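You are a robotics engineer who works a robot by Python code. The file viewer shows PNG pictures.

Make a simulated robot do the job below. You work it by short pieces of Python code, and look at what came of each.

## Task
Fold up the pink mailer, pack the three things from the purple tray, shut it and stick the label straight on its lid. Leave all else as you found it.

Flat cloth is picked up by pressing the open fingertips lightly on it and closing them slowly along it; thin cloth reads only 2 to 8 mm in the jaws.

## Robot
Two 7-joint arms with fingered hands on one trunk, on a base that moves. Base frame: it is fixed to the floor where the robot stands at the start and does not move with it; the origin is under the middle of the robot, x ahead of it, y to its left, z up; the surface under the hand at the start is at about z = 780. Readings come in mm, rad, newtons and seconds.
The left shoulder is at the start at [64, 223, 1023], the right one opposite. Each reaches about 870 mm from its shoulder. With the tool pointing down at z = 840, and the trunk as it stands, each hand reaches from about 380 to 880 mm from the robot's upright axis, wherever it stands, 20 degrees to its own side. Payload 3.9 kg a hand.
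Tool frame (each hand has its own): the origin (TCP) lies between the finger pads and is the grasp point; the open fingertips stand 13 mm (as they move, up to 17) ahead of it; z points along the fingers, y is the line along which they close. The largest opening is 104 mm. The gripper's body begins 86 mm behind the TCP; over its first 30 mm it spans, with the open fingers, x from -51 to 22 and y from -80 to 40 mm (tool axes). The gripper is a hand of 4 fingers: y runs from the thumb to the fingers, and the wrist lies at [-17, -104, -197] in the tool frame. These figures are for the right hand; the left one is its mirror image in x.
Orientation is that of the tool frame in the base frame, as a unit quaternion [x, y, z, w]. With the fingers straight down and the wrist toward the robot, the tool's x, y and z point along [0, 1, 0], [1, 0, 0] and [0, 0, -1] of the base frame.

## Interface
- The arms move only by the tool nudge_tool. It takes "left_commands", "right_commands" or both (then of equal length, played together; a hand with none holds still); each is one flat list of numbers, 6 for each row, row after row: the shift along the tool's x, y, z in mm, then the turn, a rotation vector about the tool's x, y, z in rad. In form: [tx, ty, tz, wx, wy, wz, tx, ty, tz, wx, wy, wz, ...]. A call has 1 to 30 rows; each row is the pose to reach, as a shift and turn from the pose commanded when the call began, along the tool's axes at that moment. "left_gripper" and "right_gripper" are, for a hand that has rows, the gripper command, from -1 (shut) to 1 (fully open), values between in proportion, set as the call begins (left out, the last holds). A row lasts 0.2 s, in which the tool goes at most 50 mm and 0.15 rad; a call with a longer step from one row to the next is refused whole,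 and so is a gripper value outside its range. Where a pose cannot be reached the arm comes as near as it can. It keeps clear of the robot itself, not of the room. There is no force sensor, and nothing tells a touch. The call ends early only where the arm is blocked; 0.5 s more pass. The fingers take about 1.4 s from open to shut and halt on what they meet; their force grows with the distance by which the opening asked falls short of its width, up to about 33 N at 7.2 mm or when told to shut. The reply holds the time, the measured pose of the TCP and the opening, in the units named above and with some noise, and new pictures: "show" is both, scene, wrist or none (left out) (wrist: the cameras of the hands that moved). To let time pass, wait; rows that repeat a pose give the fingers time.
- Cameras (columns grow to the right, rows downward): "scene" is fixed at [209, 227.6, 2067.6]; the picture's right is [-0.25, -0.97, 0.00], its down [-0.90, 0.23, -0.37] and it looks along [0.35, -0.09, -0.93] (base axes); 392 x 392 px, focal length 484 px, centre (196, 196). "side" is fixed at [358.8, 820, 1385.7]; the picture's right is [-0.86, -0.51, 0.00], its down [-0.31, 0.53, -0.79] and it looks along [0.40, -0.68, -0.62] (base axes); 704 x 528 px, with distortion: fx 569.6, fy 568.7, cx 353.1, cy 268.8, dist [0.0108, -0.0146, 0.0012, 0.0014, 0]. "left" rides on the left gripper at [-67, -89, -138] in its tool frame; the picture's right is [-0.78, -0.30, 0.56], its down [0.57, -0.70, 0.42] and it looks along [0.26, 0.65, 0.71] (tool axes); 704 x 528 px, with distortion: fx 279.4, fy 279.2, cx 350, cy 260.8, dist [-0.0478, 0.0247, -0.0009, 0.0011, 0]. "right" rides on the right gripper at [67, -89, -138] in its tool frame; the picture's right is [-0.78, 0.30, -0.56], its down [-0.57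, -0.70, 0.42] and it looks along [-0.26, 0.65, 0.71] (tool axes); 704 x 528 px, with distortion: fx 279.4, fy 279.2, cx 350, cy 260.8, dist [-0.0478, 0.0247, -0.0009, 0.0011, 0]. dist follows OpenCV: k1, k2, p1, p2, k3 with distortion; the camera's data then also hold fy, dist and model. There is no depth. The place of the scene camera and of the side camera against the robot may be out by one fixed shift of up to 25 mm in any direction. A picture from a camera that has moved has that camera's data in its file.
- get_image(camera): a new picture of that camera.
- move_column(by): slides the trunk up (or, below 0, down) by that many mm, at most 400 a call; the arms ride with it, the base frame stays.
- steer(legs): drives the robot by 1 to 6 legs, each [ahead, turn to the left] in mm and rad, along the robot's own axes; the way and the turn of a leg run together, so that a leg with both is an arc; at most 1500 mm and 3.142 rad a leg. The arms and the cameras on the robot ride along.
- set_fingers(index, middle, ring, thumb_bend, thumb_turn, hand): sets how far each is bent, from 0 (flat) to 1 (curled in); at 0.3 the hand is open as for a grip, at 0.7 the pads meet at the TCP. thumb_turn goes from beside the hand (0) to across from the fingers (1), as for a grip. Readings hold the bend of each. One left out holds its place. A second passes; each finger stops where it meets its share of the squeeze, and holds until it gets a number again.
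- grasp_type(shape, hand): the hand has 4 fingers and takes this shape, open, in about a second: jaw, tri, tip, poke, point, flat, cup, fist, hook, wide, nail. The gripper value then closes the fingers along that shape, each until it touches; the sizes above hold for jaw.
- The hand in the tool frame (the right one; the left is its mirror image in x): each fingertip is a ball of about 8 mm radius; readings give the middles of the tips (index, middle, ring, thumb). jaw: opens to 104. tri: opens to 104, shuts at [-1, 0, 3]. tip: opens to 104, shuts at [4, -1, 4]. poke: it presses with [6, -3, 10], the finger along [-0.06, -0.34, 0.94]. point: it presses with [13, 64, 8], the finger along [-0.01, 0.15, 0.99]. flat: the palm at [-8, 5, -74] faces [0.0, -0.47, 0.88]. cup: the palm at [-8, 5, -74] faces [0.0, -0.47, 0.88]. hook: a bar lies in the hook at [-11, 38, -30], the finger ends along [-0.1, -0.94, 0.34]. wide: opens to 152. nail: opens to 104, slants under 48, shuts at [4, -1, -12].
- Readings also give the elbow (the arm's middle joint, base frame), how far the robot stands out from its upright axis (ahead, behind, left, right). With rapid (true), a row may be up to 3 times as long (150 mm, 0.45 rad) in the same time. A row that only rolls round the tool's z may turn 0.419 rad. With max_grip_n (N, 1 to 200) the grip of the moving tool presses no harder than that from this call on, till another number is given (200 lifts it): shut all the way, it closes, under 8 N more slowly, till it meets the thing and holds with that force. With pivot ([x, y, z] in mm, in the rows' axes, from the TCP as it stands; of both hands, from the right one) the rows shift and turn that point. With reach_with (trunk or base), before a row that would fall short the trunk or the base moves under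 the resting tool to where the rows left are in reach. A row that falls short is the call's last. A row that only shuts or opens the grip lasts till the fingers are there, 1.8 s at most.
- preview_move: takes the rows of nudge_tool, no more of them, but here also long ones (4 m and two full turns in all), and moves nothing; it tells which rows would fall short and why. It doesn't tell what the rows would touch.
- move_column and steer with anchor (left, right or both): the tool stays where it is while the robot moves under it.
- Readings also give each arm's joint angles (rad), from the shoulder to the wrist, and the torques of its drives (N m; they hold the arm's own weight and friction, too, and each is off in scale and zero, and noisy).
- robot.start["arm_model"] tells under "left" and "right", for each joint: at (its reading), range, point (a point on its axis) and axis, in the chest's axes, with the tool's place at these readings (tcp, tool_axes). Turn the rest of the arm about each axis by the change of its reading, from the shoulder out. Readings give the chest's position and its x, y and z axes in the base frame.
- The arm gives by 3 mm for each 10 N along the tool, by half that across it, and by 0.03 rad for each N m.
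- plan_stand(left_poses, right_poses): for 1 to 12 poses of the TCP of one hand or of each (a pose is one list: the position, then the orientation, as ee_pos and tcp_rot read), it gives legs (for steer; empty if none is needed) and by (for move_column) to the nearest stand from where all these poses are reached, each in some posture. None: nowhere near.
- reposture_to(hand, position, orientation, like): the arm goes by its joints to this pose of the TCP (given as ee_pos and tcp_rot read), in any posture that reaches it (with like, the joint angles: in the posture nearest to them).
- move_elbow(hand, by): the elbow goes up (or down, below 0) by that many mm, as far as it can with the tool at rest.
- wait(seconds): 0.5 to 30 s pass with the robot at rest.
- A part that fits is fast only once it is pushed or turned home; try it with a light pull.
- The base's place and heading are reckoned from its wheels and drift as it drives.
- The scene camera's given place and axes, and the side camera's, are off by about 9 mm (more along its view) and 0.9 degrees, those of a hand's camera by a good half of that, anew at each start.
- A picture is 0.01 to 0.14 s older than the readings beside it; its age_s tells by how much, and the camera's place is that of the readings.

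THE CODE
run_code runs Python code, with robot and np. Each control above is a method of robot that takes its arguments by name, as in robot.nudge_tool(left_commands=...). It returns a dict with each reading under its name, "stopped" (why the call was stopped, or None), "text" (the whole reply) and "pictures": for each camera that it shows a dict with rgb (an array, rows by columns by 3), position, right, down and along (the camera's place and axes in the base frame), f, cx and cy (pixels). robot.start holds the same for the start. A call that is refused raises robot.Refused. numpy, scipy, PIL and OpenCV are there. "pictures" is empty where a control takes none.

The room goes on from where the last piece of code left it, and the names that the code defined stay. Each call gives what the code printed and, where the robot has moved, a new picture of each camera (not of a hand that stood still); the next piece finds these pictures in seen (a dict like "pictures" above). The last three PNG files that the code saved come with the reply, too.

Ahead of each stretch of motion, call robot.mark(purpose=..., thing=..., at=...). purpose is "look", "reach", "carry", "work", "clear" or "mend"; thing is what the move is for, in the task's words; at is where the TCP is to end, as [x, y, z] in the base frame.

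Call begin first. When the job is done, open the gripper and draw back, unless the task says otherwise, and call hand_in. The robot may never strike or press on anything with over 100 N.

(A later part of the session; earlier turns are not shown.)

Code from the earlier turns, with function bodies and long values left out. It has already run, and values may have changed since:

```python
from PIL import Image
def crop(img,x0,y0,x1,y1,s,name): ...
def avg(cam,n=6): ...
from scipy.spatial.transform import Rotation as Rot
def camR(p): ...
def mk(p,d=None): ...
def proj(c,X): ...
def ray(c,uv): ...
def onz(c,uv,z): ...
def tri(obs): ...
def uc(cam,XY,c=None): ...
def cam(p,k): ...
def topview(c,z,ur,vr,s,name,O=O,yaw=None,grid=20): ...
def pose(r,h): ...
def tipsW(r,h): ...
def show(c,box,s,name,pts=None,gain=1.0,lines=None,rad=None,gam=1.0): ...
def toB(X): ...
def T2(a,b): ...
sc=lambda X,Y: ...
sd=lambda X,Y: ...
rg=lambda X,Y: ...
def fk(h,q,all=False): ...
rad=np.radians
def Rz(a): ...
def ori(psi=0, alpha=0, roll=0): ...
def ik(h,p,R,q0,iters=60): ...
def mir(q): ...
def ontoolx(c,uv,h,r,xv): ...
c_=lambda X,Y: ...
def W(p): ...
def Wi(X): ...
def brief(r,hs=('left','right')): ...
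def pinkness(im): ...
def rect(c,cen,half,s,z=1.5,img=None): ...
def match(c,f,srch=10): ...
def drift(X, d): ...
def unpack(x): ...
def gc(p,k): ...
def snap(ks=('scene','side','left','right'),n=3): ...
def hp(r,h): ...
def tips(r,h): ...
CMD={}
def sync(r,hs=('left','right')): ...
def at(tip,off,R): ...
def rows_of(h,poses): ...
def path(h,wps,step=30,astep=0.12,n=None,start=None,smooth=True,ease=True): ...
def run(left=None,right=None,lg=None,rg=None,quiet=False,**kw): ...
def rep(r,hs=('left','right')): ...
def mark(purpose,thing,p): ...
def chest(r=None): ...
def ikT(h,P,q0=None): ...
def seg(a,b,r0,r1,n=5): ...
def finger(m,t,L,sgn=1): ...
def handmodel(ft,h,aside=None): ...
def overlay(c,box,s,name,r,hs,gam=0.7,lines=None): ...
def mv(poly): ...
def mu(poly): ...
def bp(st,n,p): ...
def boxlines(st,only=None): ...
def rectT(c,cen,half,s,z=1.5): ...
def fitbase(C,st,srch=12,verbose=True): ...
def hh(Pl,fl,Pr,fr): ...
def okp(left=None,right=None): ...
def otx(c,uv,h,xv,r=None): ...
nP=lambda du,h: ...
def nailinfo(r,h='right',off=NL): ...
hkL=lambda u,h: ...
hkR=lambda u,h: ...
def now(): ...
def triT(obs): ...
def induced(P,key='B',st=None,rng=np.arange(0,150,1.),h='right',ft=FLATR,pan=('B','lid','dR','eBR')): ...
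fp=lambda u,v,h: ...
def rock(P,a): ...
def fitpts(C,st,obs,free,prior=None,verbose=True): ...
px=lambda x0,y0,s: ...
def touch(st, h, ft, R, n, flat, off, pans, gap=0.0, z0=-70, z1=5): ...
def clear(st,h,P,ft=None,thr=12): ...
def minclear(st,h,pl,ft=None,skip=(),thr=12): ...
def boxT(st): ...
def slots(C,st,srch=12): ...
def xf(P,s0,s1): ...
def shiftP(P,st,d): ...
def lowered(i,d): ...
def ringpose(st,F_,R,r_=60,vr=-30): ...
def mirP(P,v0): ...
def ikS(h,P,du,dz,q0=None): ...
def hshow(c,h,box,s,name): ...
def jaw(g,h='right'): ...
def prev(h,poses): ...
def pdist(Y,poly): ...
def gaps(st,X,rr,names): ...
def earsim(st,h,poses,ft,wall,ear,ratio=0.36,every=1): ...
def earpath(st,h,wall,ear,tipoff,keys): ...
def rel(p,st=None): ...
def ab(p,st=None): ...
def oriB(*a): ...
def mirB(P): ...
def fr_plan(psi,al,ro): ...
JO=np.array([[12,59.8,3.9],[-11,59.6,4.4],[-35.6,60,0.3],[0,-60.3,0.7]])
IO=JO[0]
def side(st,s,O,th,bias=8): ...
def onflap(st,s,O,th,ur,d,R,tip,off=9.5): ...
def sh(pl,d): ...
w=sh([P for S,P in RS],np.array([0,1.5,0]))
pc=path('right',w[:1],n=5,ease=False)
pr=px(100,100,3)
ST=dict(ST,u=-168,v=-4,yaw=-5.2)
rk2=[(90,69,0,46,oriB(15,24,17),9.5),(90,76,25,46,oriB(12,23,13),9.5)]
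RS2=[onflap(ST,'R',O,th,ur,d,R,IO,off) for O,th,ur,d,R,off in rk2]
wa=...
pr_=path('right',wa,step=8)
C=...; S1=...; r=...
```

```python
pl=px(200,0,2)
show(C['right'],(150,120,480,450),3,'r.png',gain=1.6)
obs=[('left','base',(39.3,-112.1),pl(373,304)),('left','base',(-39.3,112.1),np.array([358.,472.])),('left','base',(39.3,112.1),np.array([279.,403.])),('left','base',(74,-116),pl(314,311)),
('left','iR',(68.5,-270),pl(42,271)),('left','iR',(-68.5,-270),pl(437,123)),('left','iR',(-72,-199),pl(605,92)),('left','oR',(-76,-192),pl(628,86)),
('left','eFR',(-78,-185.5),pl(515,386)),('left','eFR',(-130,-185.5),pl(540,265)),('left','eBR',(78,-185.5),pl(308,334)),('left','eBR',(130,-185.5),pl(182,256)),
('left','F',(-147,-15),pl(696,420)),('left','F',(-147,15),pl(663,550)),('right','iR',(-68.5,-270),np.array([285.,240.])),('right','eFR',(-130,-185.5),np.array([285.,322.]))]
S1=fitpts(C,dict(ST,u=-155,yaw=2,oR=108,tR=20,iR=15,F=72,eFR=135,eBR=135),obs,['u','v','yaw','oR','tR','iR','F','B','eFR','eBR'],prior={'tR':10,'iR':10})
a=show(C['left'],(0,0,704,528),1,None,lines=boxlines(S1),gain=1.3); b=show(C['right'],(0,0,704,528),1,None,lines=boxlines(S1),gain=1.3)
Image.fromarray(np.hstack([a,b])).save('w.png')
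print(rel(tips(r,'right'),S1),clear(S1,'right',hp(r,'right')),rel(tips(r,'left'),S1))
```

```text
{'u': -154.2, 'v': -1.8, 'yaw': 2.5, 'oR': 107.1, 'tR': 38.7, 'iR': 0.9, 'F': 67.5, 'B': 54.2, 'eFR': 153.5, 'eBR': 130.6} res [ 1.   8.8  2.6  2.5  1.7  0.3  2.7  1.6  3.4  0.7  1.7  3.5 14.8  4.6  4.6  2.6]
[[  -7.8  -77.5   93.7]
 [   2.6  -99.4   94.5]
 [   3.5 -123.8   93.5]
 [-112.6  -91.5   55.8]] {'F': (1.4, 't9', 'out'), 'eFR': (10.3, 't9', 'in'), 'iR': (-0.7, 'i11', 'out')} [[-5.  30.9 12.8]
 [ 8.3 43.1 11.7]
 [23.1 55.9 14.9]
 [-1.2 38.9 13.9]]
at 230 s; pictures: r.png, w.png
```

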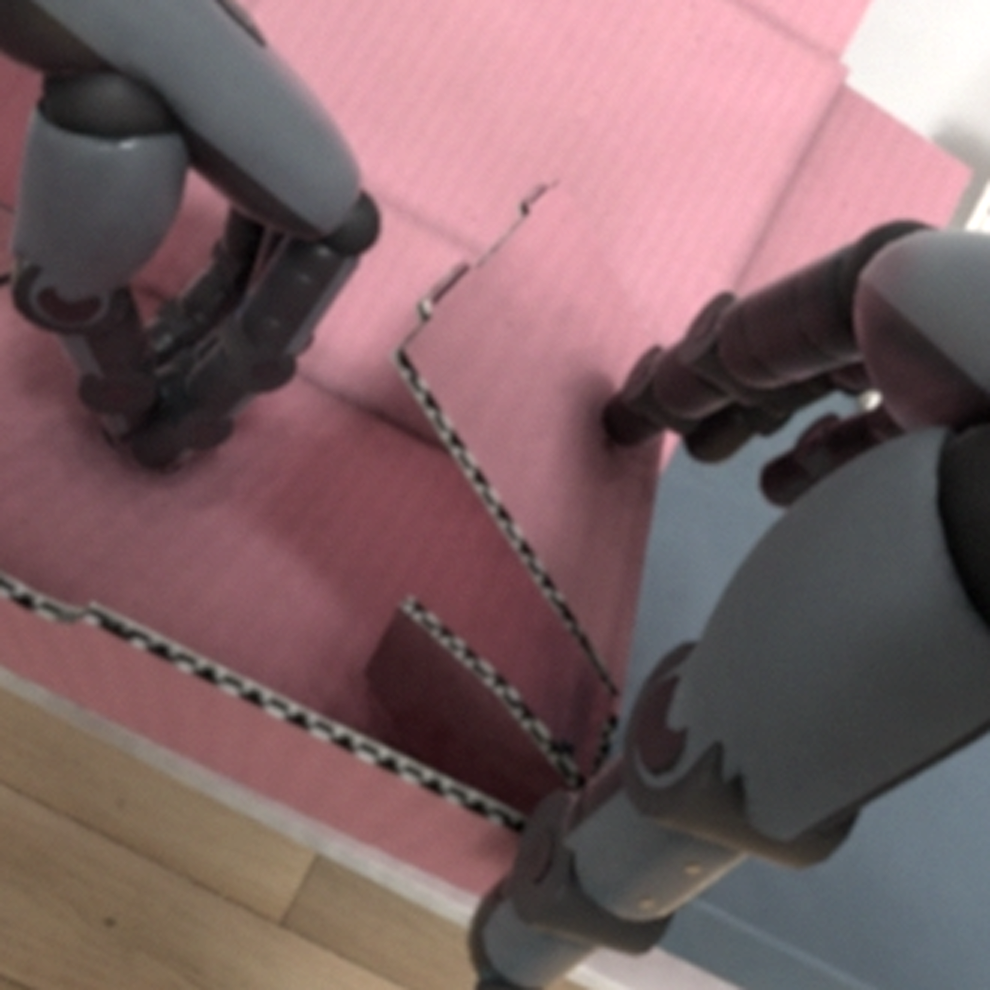

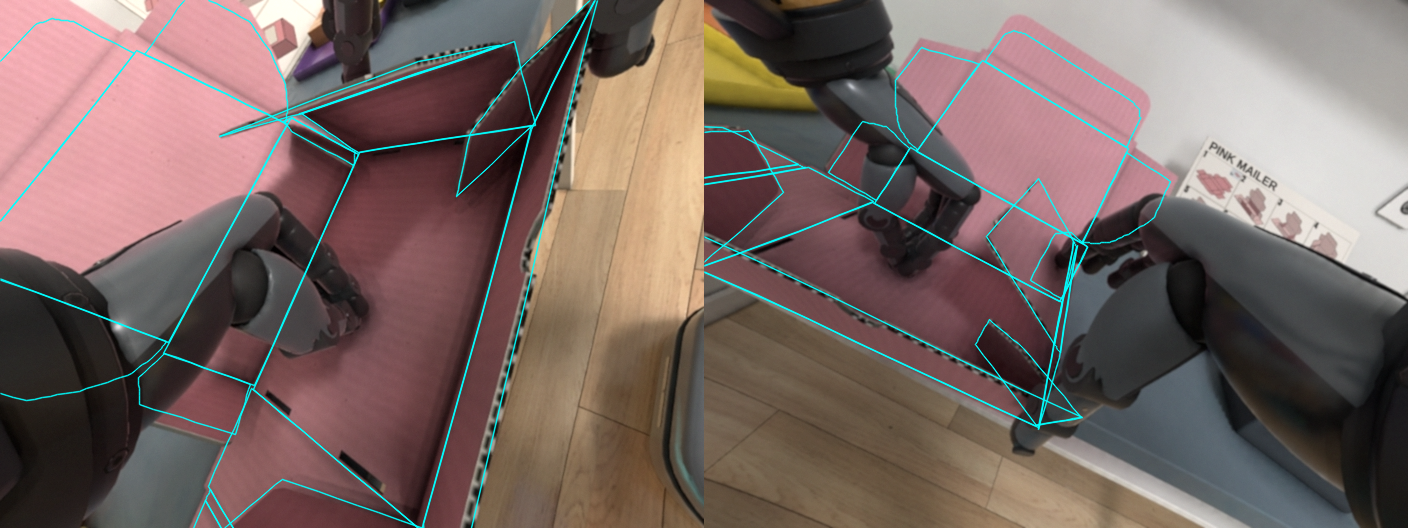

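```python
ST=dict(S1,lid=-5); ST.update(eFR=90,eBR=90,B=61,F=66)
def jawm(g):
    s=(g+1)/2; return np.array([[7+5*s,8+51.8*s,4],[-11,8+51.6*s,4],[-30-5.6*s,8+52*s,0],[0,-9-51.3*s,3-2.3*s]])
def pose2(pI,pT,spin,g=None,h='right'):
    # index tip at pI, thumb toward pT (blank frame), spin = lean to the hand's own side about that line
    sx=1 if h=='right' else -1
    pI=np.array(pI,float); d=pI-np.array(pT,float); L=np.linalg.norm(d)
    if g is None:
        gs=np.linspace(-1,1,201); g=gs[np.argmin([abs(np.linalg.norm(jawm(x)[0]-jawm(x)[3])-L) for x in gs])]
    ft=jawm(g)*[sx,1,1]; a=ft[0]-ft[3]; a/=np.linalg.norm(a); b=np.array([0,0,1.]); b-=a*(a@b); b/=np.linalg.norm(b)
    A=d/L; B=np.array([0,0,-1.]); B-=A*(A@B); B/=np.linalg.norm(B); B=Rot.from_rotvec(A*rad(spin*sx)).apply(B)
    R=Rz(ST['yaw'])@np.c_[A,B,np.cross(A,B)]@np.c_[a,b,np.cross(a,b)].T
    return at(ab(pI),ft[0],R),g,ft
def tipon(O,th,ur,d,s='R',off=9.5):
    S=side(ST,s,O,th); return rel(bp(S,'i'+s,(ur,(1 if s=='L' else -1)*(199+d),-off))),S
X7=[((88,30,-22,40),(-118,-98,56),25,66),((74,26,-27,59),(-111,-100,53),32,66),((76,27,-2,60),(-84,-98,52),32,90),((90,34,-2,59),(-84,-97,52),22,90),((90,58,-2,56),(-84,-96,50),10,90),((90,82,-2,53),(-84,-95,46),-3,90),((90,112,-2,49),(-84,-94,42),-25,90)]
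ws=[]
for k,pT,sp,F_ in X7:
    pI,S=tipon(*k); P,g,ft=pose2(pI,pT,sp); ws.append(P)
    print(k,pI,'g',round(g,2),'th',rel(P[0]+P[1]@ft[3]),'wrist',(P[0]+P[1]@[-17,-104,-197]).round(),clear(dict(S,F=F_),'right',P,ft,10),hh(CMD['left'],jaw(-1,'left'),P,ft))
print(prev('right',path('right',ws,step=15)))
print(prev('right',path('right',sh(ws,np.array([80,0,0.])),step=18)))
```

```text
(88, 30, -22, 40) [ -22.  -107.7  120.3] g 0.91 th [-118.1  -98.    55.9] wrist [-413. -191.  170.] {'F': (8.1, 't10', 'out'), 'iR': (-0.0, 'i11', 'out')} (105, 'i0', 'i11')
(74, 26, -27, 59) [ -27.  -137.1  137.9] g 1.0 th [-108.1 -101.3   55.9] wrist [-435. -162.  139.] {'F': (-1.1, 't10', 'out'), 'eFR': (5.3, 't9', 'in'), 'iR': (0.0, 'i11', 'out')} (118, 'cam', 'cam')
(76, 27, -2, 60) [  -2.  -130.9  139.4] g 1.0 th [-81.7 -98.9  54.5] wrist [-409. -163.  133.] {'F': (-1.8, 't10', 'out'), 'eFR': (8.5, 't10', 'in'), 'iR': (0.0, 'i11', 'out')} (106, 'cam', 'cam')
(90, 34, -2, 59) [ -2.  -89.9 134.6] g 0.92 th [-84. -97.  52.] wrist [-384. -208.  140.] {'F': (0.5, 't10', 'out'), 'iR': (-0.0, 'i11', 'out')} (92, 'i0', 'i11')
(90, 58, -2, 56) [ -2.  -71.3 117.3] g 0.77 th [-84. -96.  50.] wrist [-373. -198.  166.] {'F': (0.5, 't10', 'out'), 'iR': (-0.0, 'i11', 'out')} (68, 'i0', 'i11')
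(90, 82, -2, 53) [ -2.  -61.6  95.4] g 0.62 th [-83.8 -94.9  46.1] wrist [-369. -163.  188.] {'F': (0.3, 't10', 'out'), 'iR': (0.0, 'i11', 'out')} (52, 'i0', 'i11')
(90, 112, -2, 49) [ -2.  -62.7  67.5] g 0.43 th [-84. -94.  42.] wrist [-368.  -77.  199.] {'F': (0.5, 't10', 'out'), 'tR': (5.2, 'r11', 'out'), 'iR': (-0.2, 'm11', 'out')} (43, 'i0', 'i7')
ok
ok
at 230 s; pictures: scene, side
```

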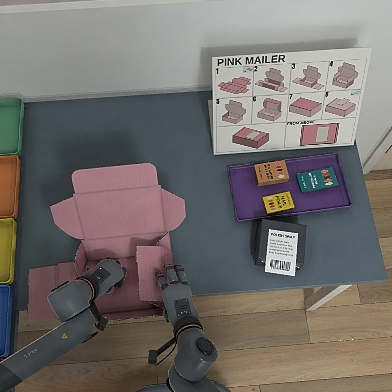

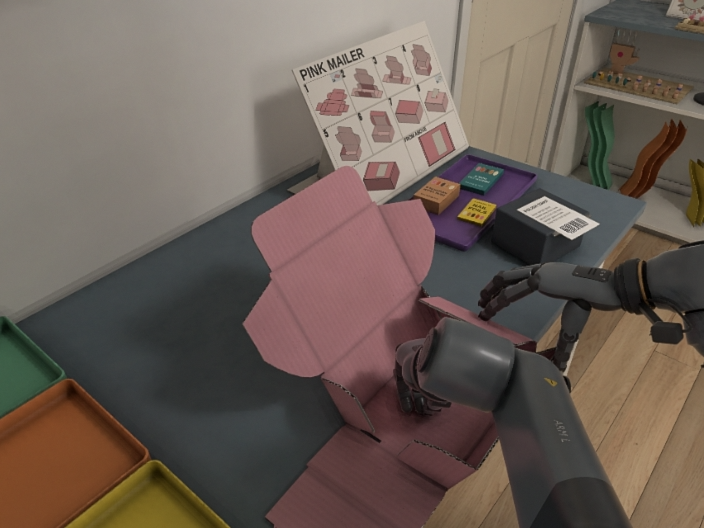

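```python
pI,S=tipon(84,30,-10,26); w0=pose2(pI,(-120,-98,56),22,g=1)[0]
pI,S=tipon(73,25,-26,57); w1=pose2(pI,(-113,-99,53),31,g=1)[0]
pI,S=tipon(75,26,-4,59); w2=pose2(pI,(-84,-97,52),32,g=1)[0]
for P in (w0,w1,w2): print(rel(P[0]+P[1]@JO[0]),rel(P[0]+P[1]@JO[3]))
pr_=path('right',sh([w0,w1,w2],np.array([0,1.5,0])),step=12,astep=0.1)
if okp(right=pr_):
    mark('mend','pink mailer: right side back, front wall upright',w2[0])
    r=run(right=pr_); rep(r,('left',)); print(r['right_fingertips'])
    C=snap(['scene','side','left','right'],1); S1=fitbase(C,side(dict(ST,F=89),'R',75,26),8)
    a=show(C['left'],(0,0,704,528),1,None,lines=boxlines(S1),gain=1.3); b=show(C['right'],(0,0,704,528),1,None,lines=boxlines(S1),gain=1.3)
    Image.fromarray(np.hstack([a,b])).save('w.png'); show(C['left'],(200,0,704,300),2,'l.png',gain=2.0)
```

```text
[ -10.  -121.9  108. ] [-117.1  -98.6   57.3]
[ -26.1 -140.9  135.6] [-108.7 -101.1   57.1]
[  -4.1 -134.7  138.3] [-82.2 -97.8  53.9]
right tcp [-193.  -126.    97.1] err [ 1.2 -1.6  2.2] aerr [ 0.2 -0.  -0. ] gap 102.5 q [ -20.   17.  -44.   95. -107.  -45.  143.] elb [-650. -381.  233.]
    tips [[-151.6, -136.6, 140.5], [-152.9, -157.2, 130.2], [-157.0, -179.9, 121.7], [-232.5, -103.8, 54.9]] bend [0.3, 0.3, 0.3, 0.23, 0.98]
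left tcp [-156.7   35.1   15.1] err [5.9 0.1 7.6] aerr [-0.1 -0.2  0.2] gap 0.0 q [ 19.  53. -61. 108.  25. -36.  27.] elb [-468.  340.  326.]
    tips [[-160.6, 28.8, 12.7], [-147.8, 41.6, 11.6], [-133.6, 55.1, 14.7], [-157.2, 37.0, 13.8]] bend [0.72, 0.71, 0.71, 0.74, 1.0]
[[12.2, 59.6, 3.6], [-10.9, 59.5, 3.4], [-35.1, 59.8, -0.5], [-1.3, -61.9, 0.0]]
base [-154.9   -0.     1.9] [('scene', [1.8, -0.5]), ('side', [2.1, -0.5]), ('left', [-2.0, 0.3]), ('left', [-1.8, 0.8])]
at 233 s; pictures: scene, right, side, w.png, l.png
```

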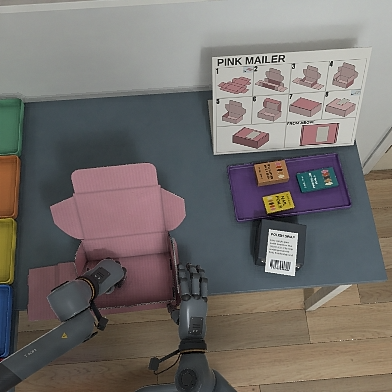

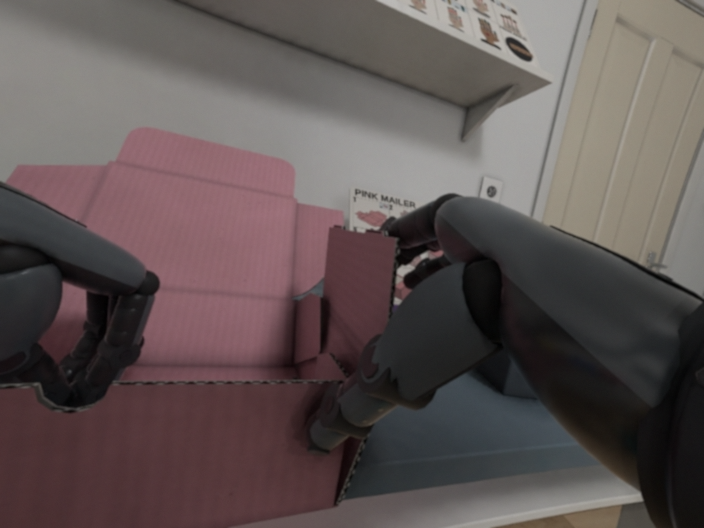

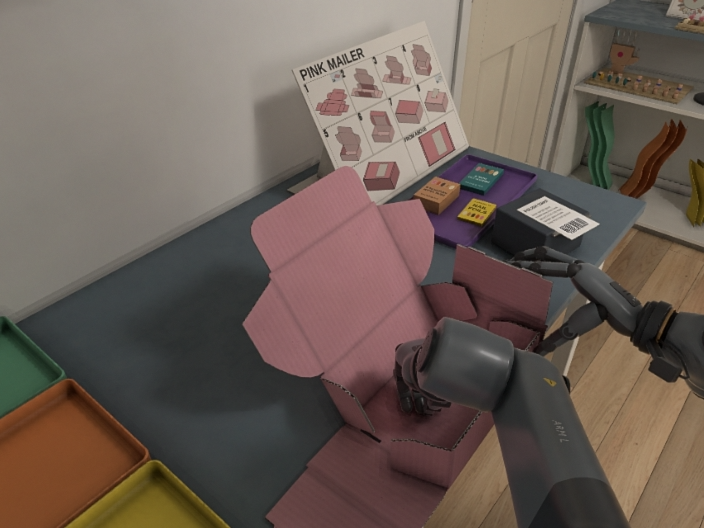

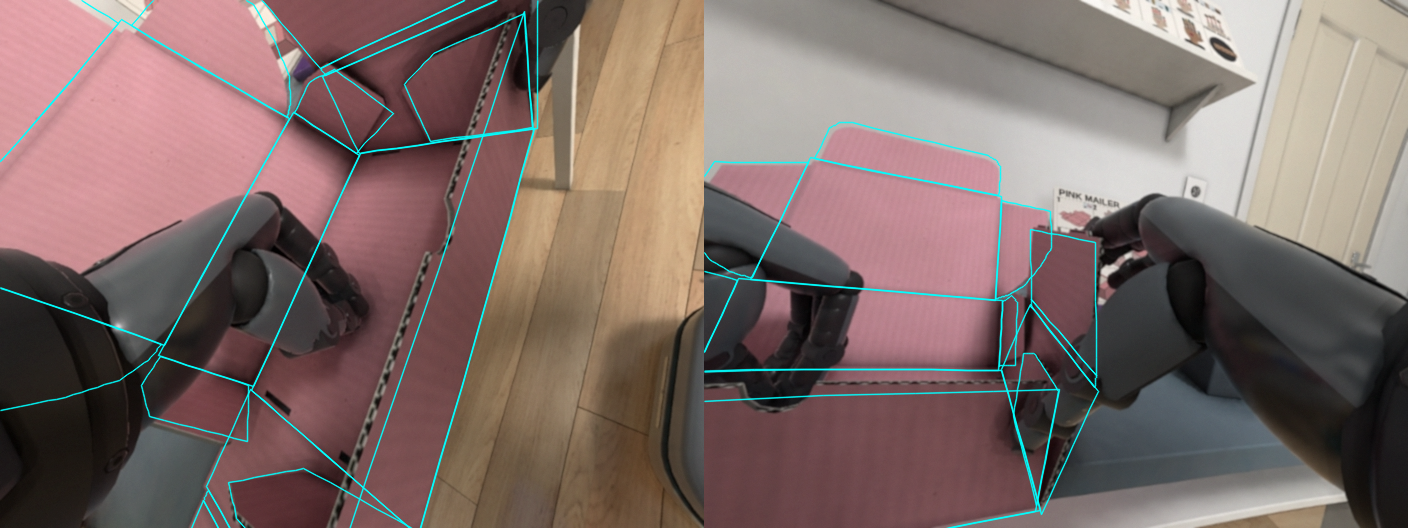

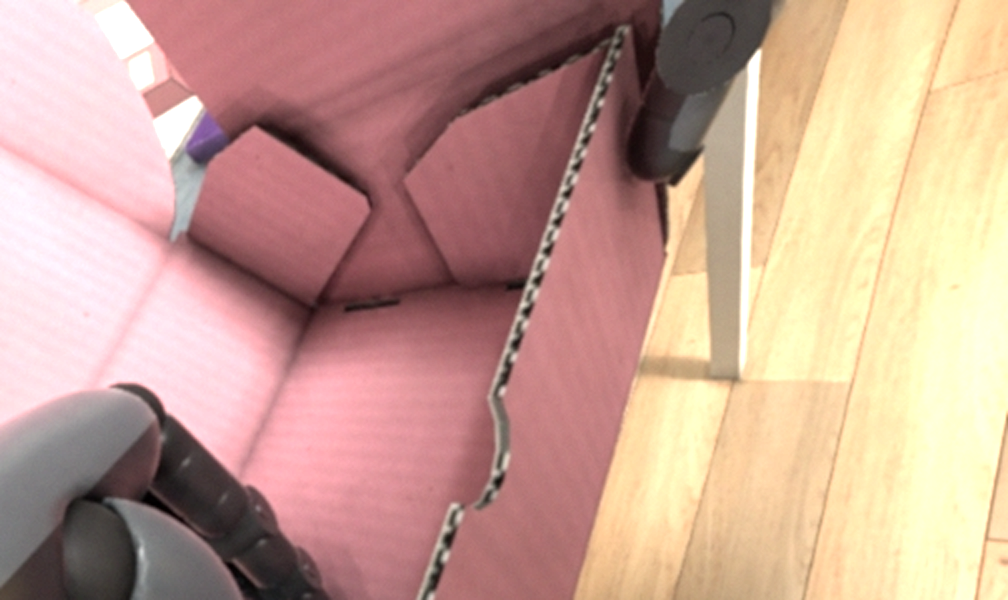

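```python
ST=dict(ST,u=-154.5,v=-0.7,yaw=2.0,F=92,B=60)
def X(k,pT,sp,g): 
    pI,S=tipon(*k); P,g_,ft=pose2(pI,pT,sp,g=g); e=rel(P[0]+P[1]@ft[3])-pT
    P=(P[0]-Rz(ST['yaw'])@np.array([e[0]*0.7,0,0])+[-1,1.5,-1.5],P[1]); print(k,'idx',rel(P[0]+P[1]@ft[0]),'th',rel(P[0]+P[1]@ft[3]),'gfit',round(pose2(pI,pT,sp)[1],2)); return P
c1=[X((84,31,-4,59),(-84,-97,52),27,0.9),X((90,36,-4,58),(-84,-97,52),22,0.9),X((90,47,-4,56),(-84,-96,51),16,0.9)]
c2=[X((90,57,-4,55),(-84,-96,50),11,0.73),X((90,68,-4,53),(-84,-96,48),5,0.73)]
p1=path('right',c1,step=9,astep=0.08); p2=path('right',c2,start=c1[-1],step=8,astep=0.08); print(len(p1),len(p2))
if okp(right=p1+p2):
    mark('work','pink mailer: roll the right inner wall over',c2[-1][0])
    r=run(right=p1,rg=0.9); r=run(right=p2,rg=0.73); rep(r,('left',)); print(r['right_fingertips'],rel(tips(r,'right')))
    C=snap(['scene','side','left','right'],1); S1=fitbase(C,side(dict(ST,F=90),'R',90,68),8)
    a=show(C['left'],(0,0,704,528),1,None,lines=boxlines(S1),gain=1.3); b=show(C['right'],(0,0,704,528),1,None,lines=boxlines(S1),gain=1.3)
    Image.fromarray(np.hstack([a,b])).save('w.png'); show(C['left'],(200,0,704,300),2,'l.png',gain=2.0)
```

```text
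(84, 31, -4, 59) idx [  -6.  -105.8  136.3] th [-84.5 -95.7  52.1] gfit 0.94
(90, 36, -4, 58) idx [ -4.2 -87.  131.3] th [-85.3 -95.6  49.4] gfit 0.87
(90, 47, -4, 56) idx [ -2.2 -78.4 123.6] th [-86.1 -95.2  45.9] gfit 0.8
(90, 57, -4, 55) idx [ -5.2 -71.4 116. ] th [-84.9 -94.4  48.7] gfit 0.74
(90, 68, -4, 53) idx [ -3.3 -66.2 106.4] th [-85.6 -95.3  44.8] gfit 0.67
8 3
right tcp [-195.2  -95.7   86.7] err [-0.3 -0.4  1.7] aerr [ 0.4 -0.3  0.3] gap 94.5 q [ -12.   30.  -44.   99. -107.  -23.  141.] elb [-607. -441.  240.]
    tips [[-155.7, -79.7, 125.1], [-148.5, -99.0, 117.3], [-148.1, -122.6, 111.0], [-232.7, -98.6, 47.7]] bend [0.33, 0.33, 0.38, 0.33, 0.98]
right tcp [-196.5  -89.    80.3] err [-1.1 -0.1  3.3] aerr [ 0.4 -0.2  0.1] gap 90.9 q [-24.  12. -35. 101. -87.  -9.  95.] elb [-664. -357.  233.]
    tips [[-156.7, -66.7, 109.0], [-149.5, -88.2, 107.5], [-147.3, -111.0, 105.4], [-233.5, -96.9, 47.8]] bend [0.34, 0.35, 0.38, 0.36, 0.98]
left tcp [-156.9   35.    15.2] err [5.7 0.1 7.7] aerr [-0.1 -0.2  0.2] gap 0.0 q [ 19.  53. -61. 108.  25. -36.  27.] elb [-468.  340.  326.]
    tips [[-160.8, 28.8, 12.8], [-148.4, 41.9, 12.4], [-133.8, 55.1, 14.8], [-157.4, 37.0, 13.9]] bend [0.72, 0.71, 0.71, 0.74, 1.0]
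[[11.7, 52.4, 5.0], [-11.0, 53.0, 3.4], [-33.3, 49.2, -0.7], [0.4, -49.7, 3.9]] [[  -4.5  -65.8  109. ]
 [   1.9  -87.6  107.5]
 [   3.4 -110.5  105.4]
 [ -82.3  -93.4   47.8]]
base [-145.1   -2.6    7. ] [('side', [2.0, -0.2]), ('left', [-2.0, 0.2])]
at 236 s; pictures: scene, right, side, w.png, l.png
```

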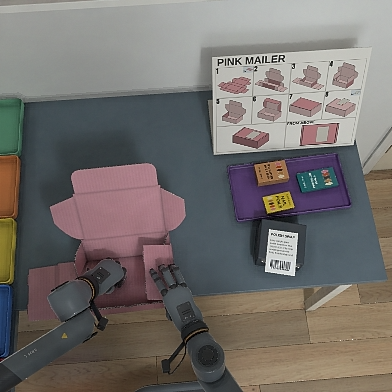

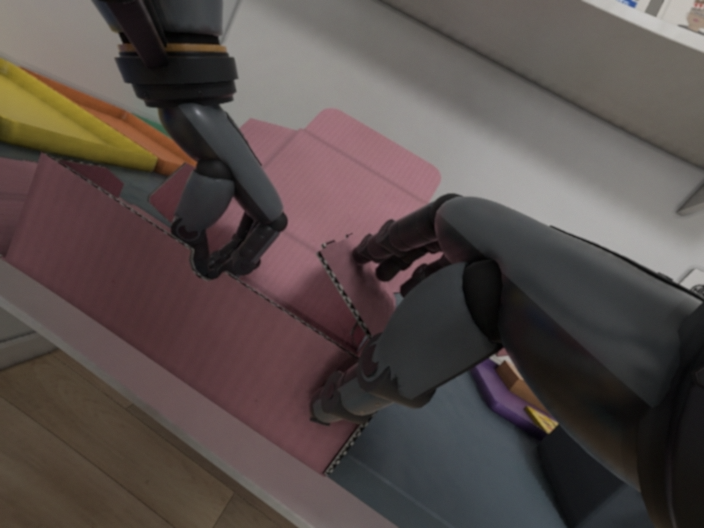

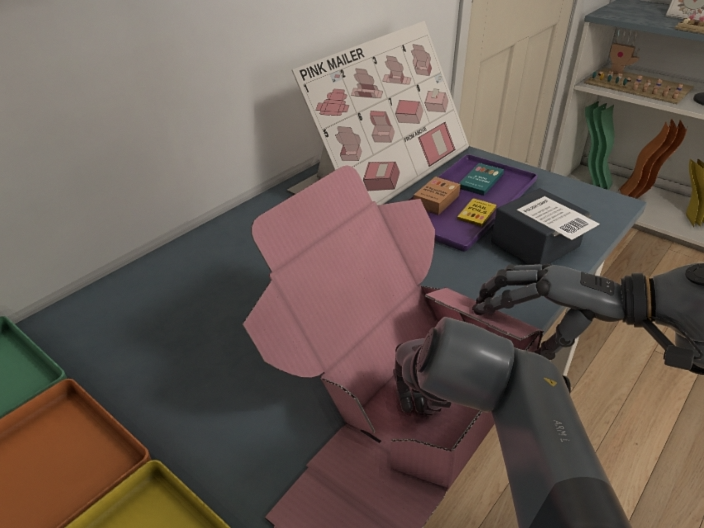

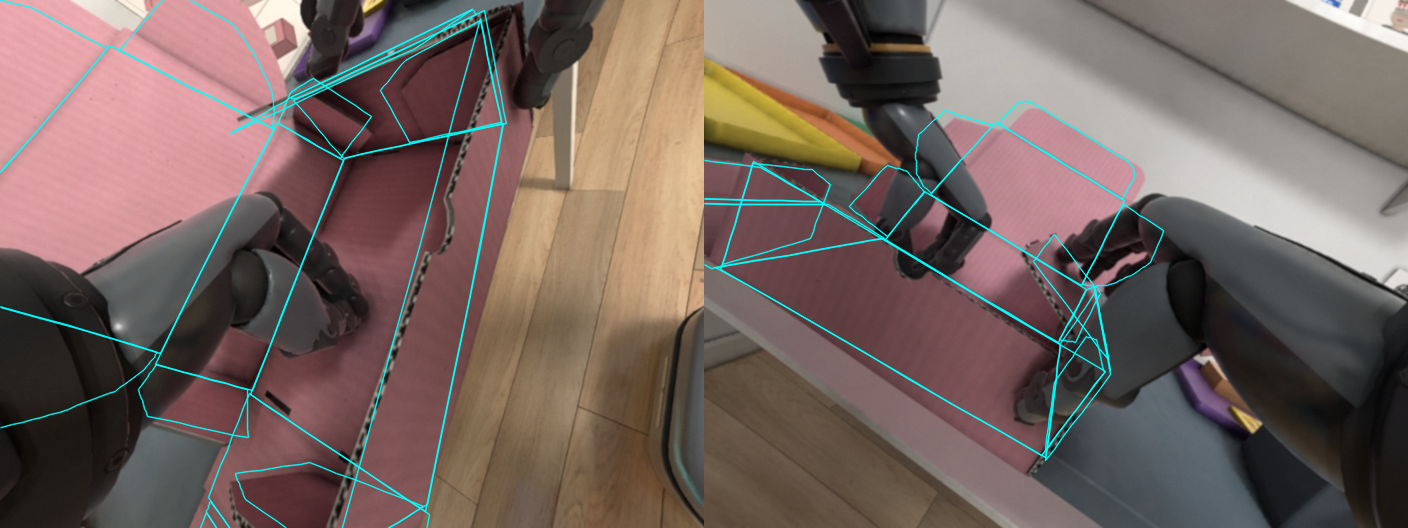

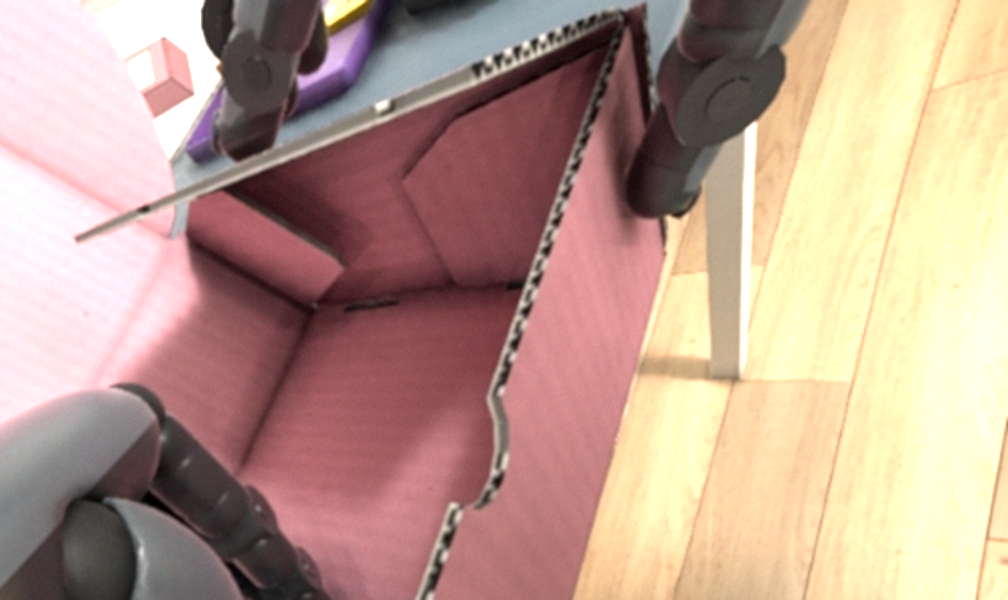

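```python
ST=dict(ST,F=93,B=60,lid=-5,eBR=108,eFR=90); ST=side(ST,'R',90,76)
c3=[X((90,77,-4,52),(-85,-95,47),0,0.66)]
p3=path('right',c3,n=3)
FLo=jawm(0.1)*[-1,1,1]; ML=FLo[1]
def lidhook(B,lid,R,t=262,off=12,vr=45):
    S=dict(ST,B=B,lid=lid); return S,touch(S,'left',FLo,R,'tuck',(74+t,vr),ML,('tuck',),z0=-60,z1=0) if off is None else at(bp(S,'tuck',(74+t,vr,-off)),ML,R)
hk=[lidhook(60,-5,oriB(-8,-8,0),t=275,off=26),lidhook(66,-2,oriB(-8,-6,0),t=268,off=None),lidhook(76,1,oriB(-8,-3,0),t=263,off=None),lidhook(89,5,oriB(-8,3,0),t=260,off=None)]
for S,P in hk: print(rel(P[0]),clear(S,'left',P,FLo,15))
u1=(ab((4,42,60)),CMD['left'][1]); u2=(ab((50,46,190)),oriB(-22,-3,0)); u3=(ab((150,46,278)),oriB(-12,-6,0)); u4=(hk[0][1][0]+Rz(2)@[-4,0,40],hk[0][1][1])
pa=path('left',[u1,u2,u3,u4,hk[0][1]],step=36); pb=path('left',[P for S,P in hk[1:]],start=hk[0][1],step=20)
print(len(pa),len(pb),minclear(ST,'left',pa,FLo,thr=20),min(hh(P,FLo,c3[-1],jawm(.66)) for P in pa+pb),okp(left=pa+pb,right=p3))
```

```text
(90, 77, -4, 52) idx [ -4.  -62.9  98.3] th [-86.4 -94.   44.6] gfit 0.63
[211.   39.  222.8] {'tuck': (9.6, 'i9', 'out')}
[165.9  39.1 243.1] {'tuck': (0.0, 'i9', 'out')}
[109.2  39.1 259.1] {'tuck': (0.0, 'i9', 'out')}
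[ 36.8  39.2 262.5] {'tuck': (0.0, 'i11', 'out')}
15 11 {'base': (15.0, 'i11', 0), 'F': (18.6, 't4', 0), 'table': (18.0, 'i11', 0), 'tuck': (2.9, 'i11', 13)} (53, 'i2', 'i11') True
at 236 s; pictures: scene, side
```

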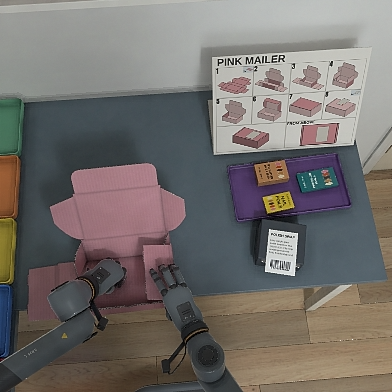

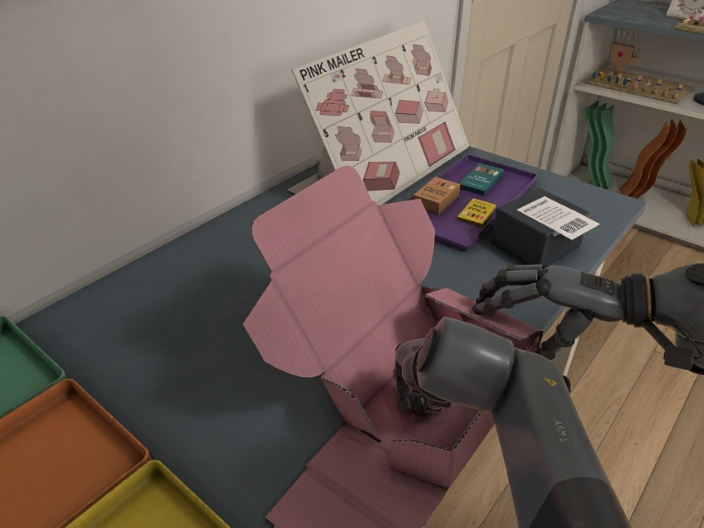

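```python
S1=fitpts(C,ST,[('side','dL',(263,171.5),np.array([243.5,325.])),('side','lid',(292,105),np.array([272.,280.])),('side','lid',(292,-105),np.array([372.,206.]))],['B']); ST['B']=S1['B']
hk[0]=lidhook(ST['B'],-5,oriB(-8,-8,0),t=278,off=33)
u4=(hk[0][1][0]+Rz(2)@[-3,0,42],hk[0][1][1]); u3=(ab((152,46,282)),oriB(-12,-6,0))
pa=path('left',[u1,u2,u3,u4,hk[0][1]],step=36); pb=path('left',[P for S,P in hk[1:]],start=hk[0][1],step=20)
print(minclear(ST,'left',pa,FLo,thr=20))
if okp(left=pa+pb,right=p3):
    r=run(right=p3,rg=0.66)
    mark('reach','pink mailer: lid top, to stand the back wall up',hk[0][1][0])
    r=run(left=pa,lg=0.1); rep(r,('right',))
    C=snap(['scene','side','left','right'],1)
    a=show(C['side'],(0,0,704,528),1,None,lines=boxlines(ST),gain=1.3); b=show(C['right'],(0,0,704,528),1,None,lines=boxlines(ST),gain=1.3)
    Image.fromarray(np.hstack([a,b])).save('w.png')
```

```text
{'B': 59.1} res [1.6 6.3 3.9]
{'base': (15.8, 'i11', 0), 'F': (18.8, 't4', 0), 'table': (18.8, 'i11', 0), 'tuck': (9.8, 'i11', 13)}
right tcp [-197.1  -88.1   77.6] err [-0.8 -1.7  4.2] aerr [ 0.8 -0.8  0. ] gap 86.5 q [-22.  12. -41. 102. -71. -19.  76.] elb [-658. -358.  229.]
    tips [[-155.2, -63.7, 105.5], [-150.2, -86.5, 102.2], [-148.0, -110.2, 101.5], [-232.9, -97.0, 47.2]] bend [0.35, 0.36, 0.39, 0.38, 0.98]
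left tcp [ 68.2  48.7 218.9] err [2.6 2.7 0.4] aerr [-0.1  0.   0.3] gap 56.1 q [ 57.  39. -54.  80.  49. -70.  42.] elb [-311.  252.  408.]
    tips [[102.6, 35.3, 210.4], [104.2, 56.3, 210.1], [106.6, 77.3, 213.6], [31.5, 51.5, 221.3]] bend [0.48, 0.48, 0.48, 0.49, 1.0]
right tcp [-195.8  -86.1   76.6] err [0.4 0.4 3.2] aerr [ 0.7 -0.6 -0.1] gap 84.2 q [-22.  12. -41. 102. -70. -19.  75.] elb [-659. -360.  228.]
    tips [[-155.8, -62.8, 104.1], [-150.0, -85.5, 99.3], [-149.4, -107.5, 98.6], [-233.5, -96.1, 47.7]] bend [0.35, 0.38, 0.42, 0.38, 0.98]
at 241 s; pictures: scene, right, left, side, w.png
```

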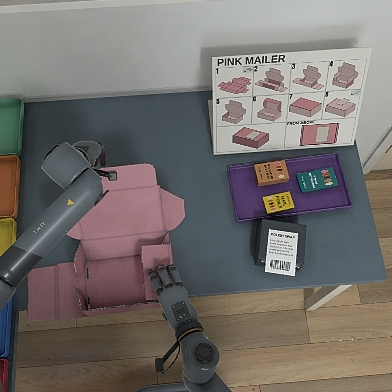

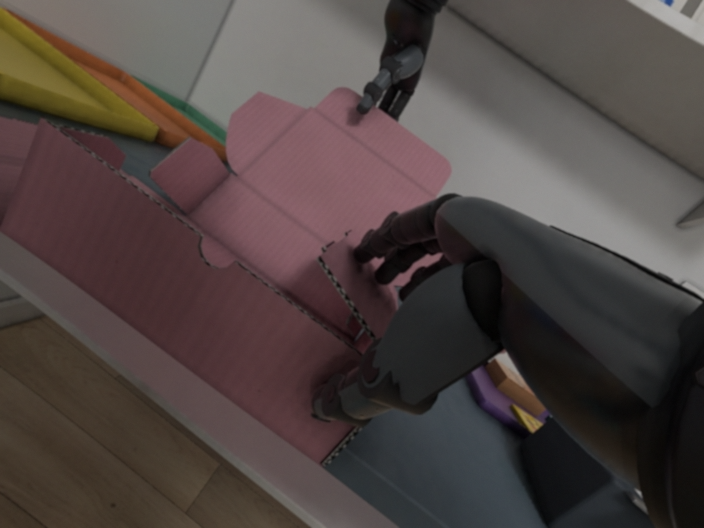

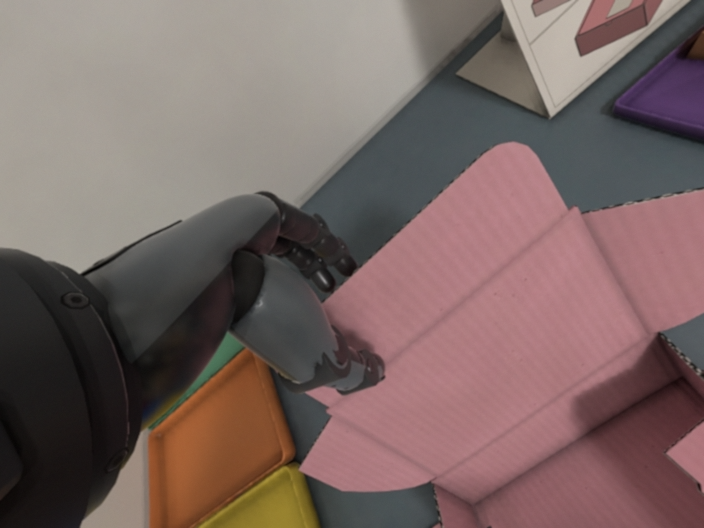

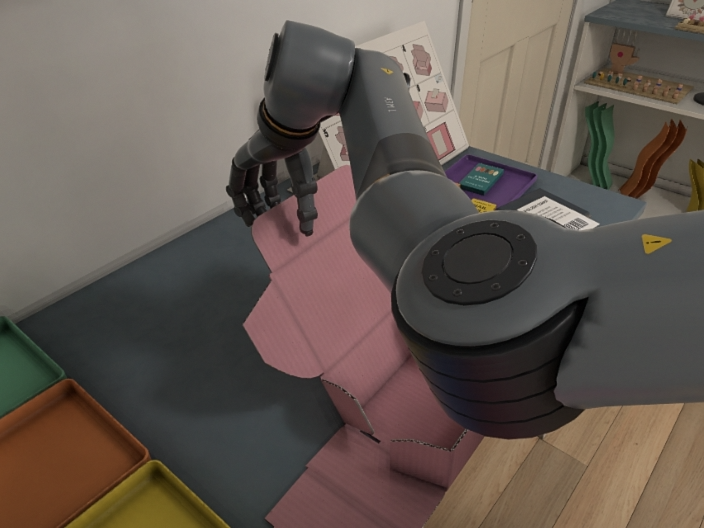

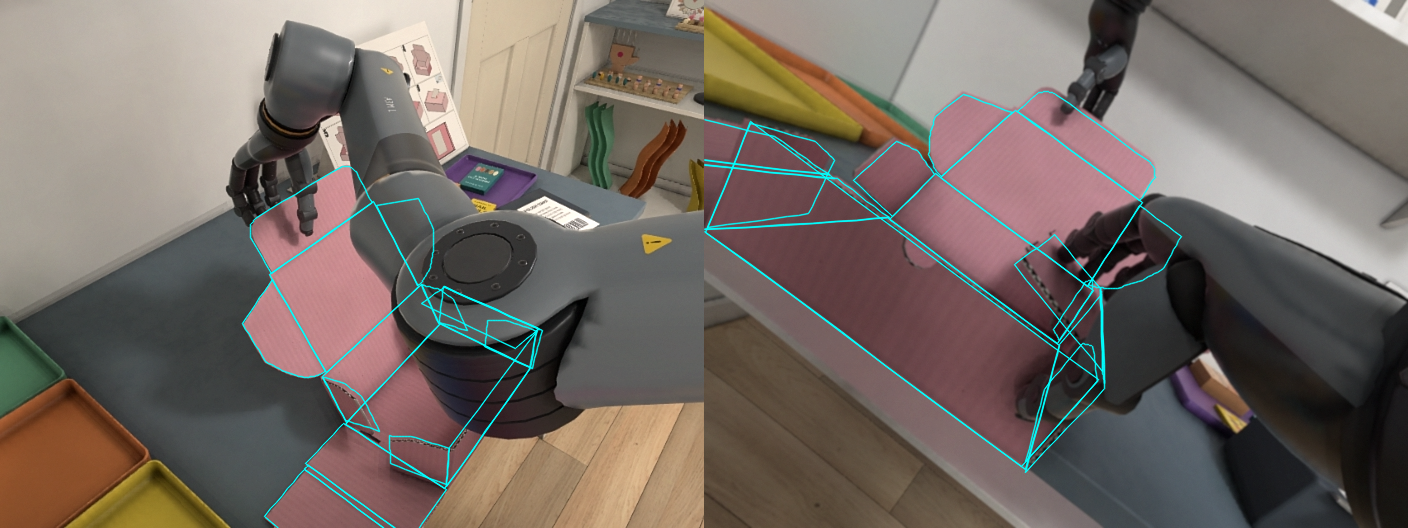

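```python
mark('work','pink mailer: back wall upright',pb[-1][0])
r=run(left=pb); rep(r,('right',))
C=snap(['scene','side','left','right'],1); S1=dict(ST,B=89,lid=5,eBR=92)
a=show(C['left'],(0,0,704,528),1,None,lines=boxlines(S1),gain=1.3); b=show(C['right'],(0,0,704,528),1,None,lines=boxlines(S1),gain=1.3)
Image.fromarray(np.hstack([a,b])).save('w.png')
```

```text
left tcp [-117.8   41.5  266.2] err [1.3 1.7 3.7] aerr [0.1 0.2 0.3] gap 56.4 q [ 34.  62. -47. 134.  30. -79.  66.] elb [-417.  358.  396.]
    tips [[-82.4, 27.6, 264.2], [-80.8, 48.9, 264.2], [-79.0, 70.0, 267.7], [-154.4, 44.2, 261.6]] bend [0.48, 0.48, 0.48, 0.49, 1.0]
right tcp [-194.7  -86.7   74.4] err [ 1.6 -0.3  1. ] aerr [ 0.5 -0.3  0. ] gap 84.1 q [-22.  13. -42. 102. -70. -20.  75.] elb [-658. -356.  227.]
    tips [[-154.6, -62.7, 100.5], [-148.8, -86.1, 96.9], [-148.2, -108.0, 96.3], [-232.5, -96.9, 45.7]] bend [0.36, 0.38, 0.42, 0.38, 0.98]
at 243 s; pictures: scene, left, side, w.png
```

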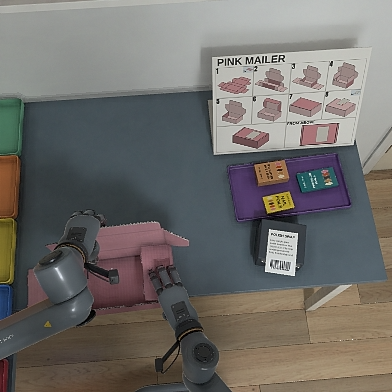

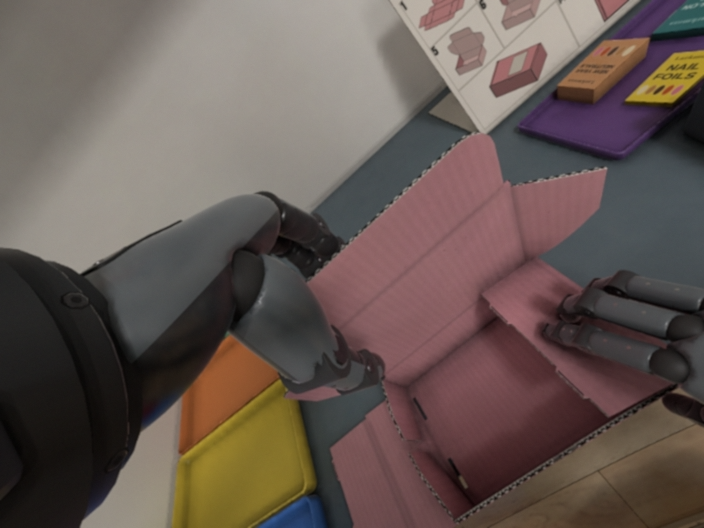

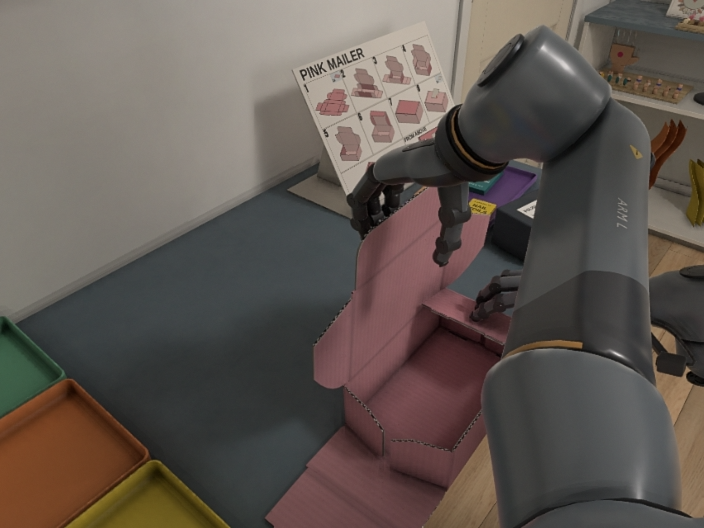

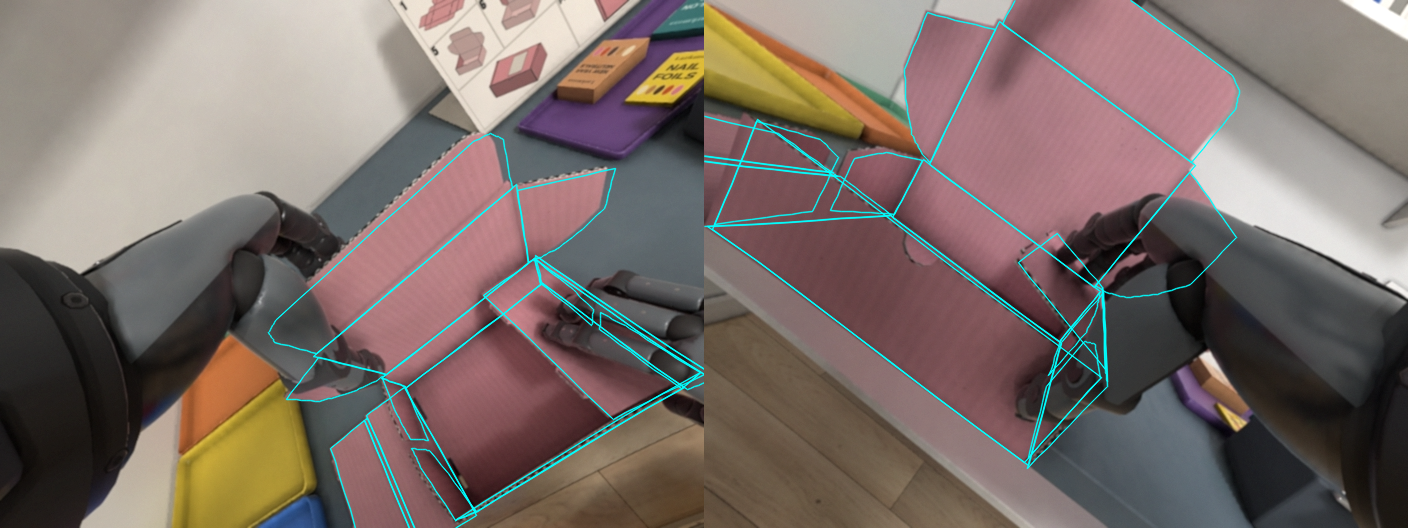

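```python
C=snap(['scene','side','left','right'],3)
show(C['side'],(300,260,530,500),4,'s.png',gain=1.9); show(C['left'],(370,230,704,528),3,'l.png',gain=1.7)
print(r['right_fingertips'],rel(tips(r,'right')))
```

```text
[[12.5, 52.0, 3.8], [-11.7, 49.6, 4.7], [-32.8, 45.0, 0.7], [-0.2, -48.4, 2.6]] [[  -2.2  -62.   100.5]
 [   2.8  -85.5   96.9]
 [   2.6 -107.5   96.3]
 [ -81.3  -93.4   45.7]]
at 243 s; pictures: s.png, l.png
```

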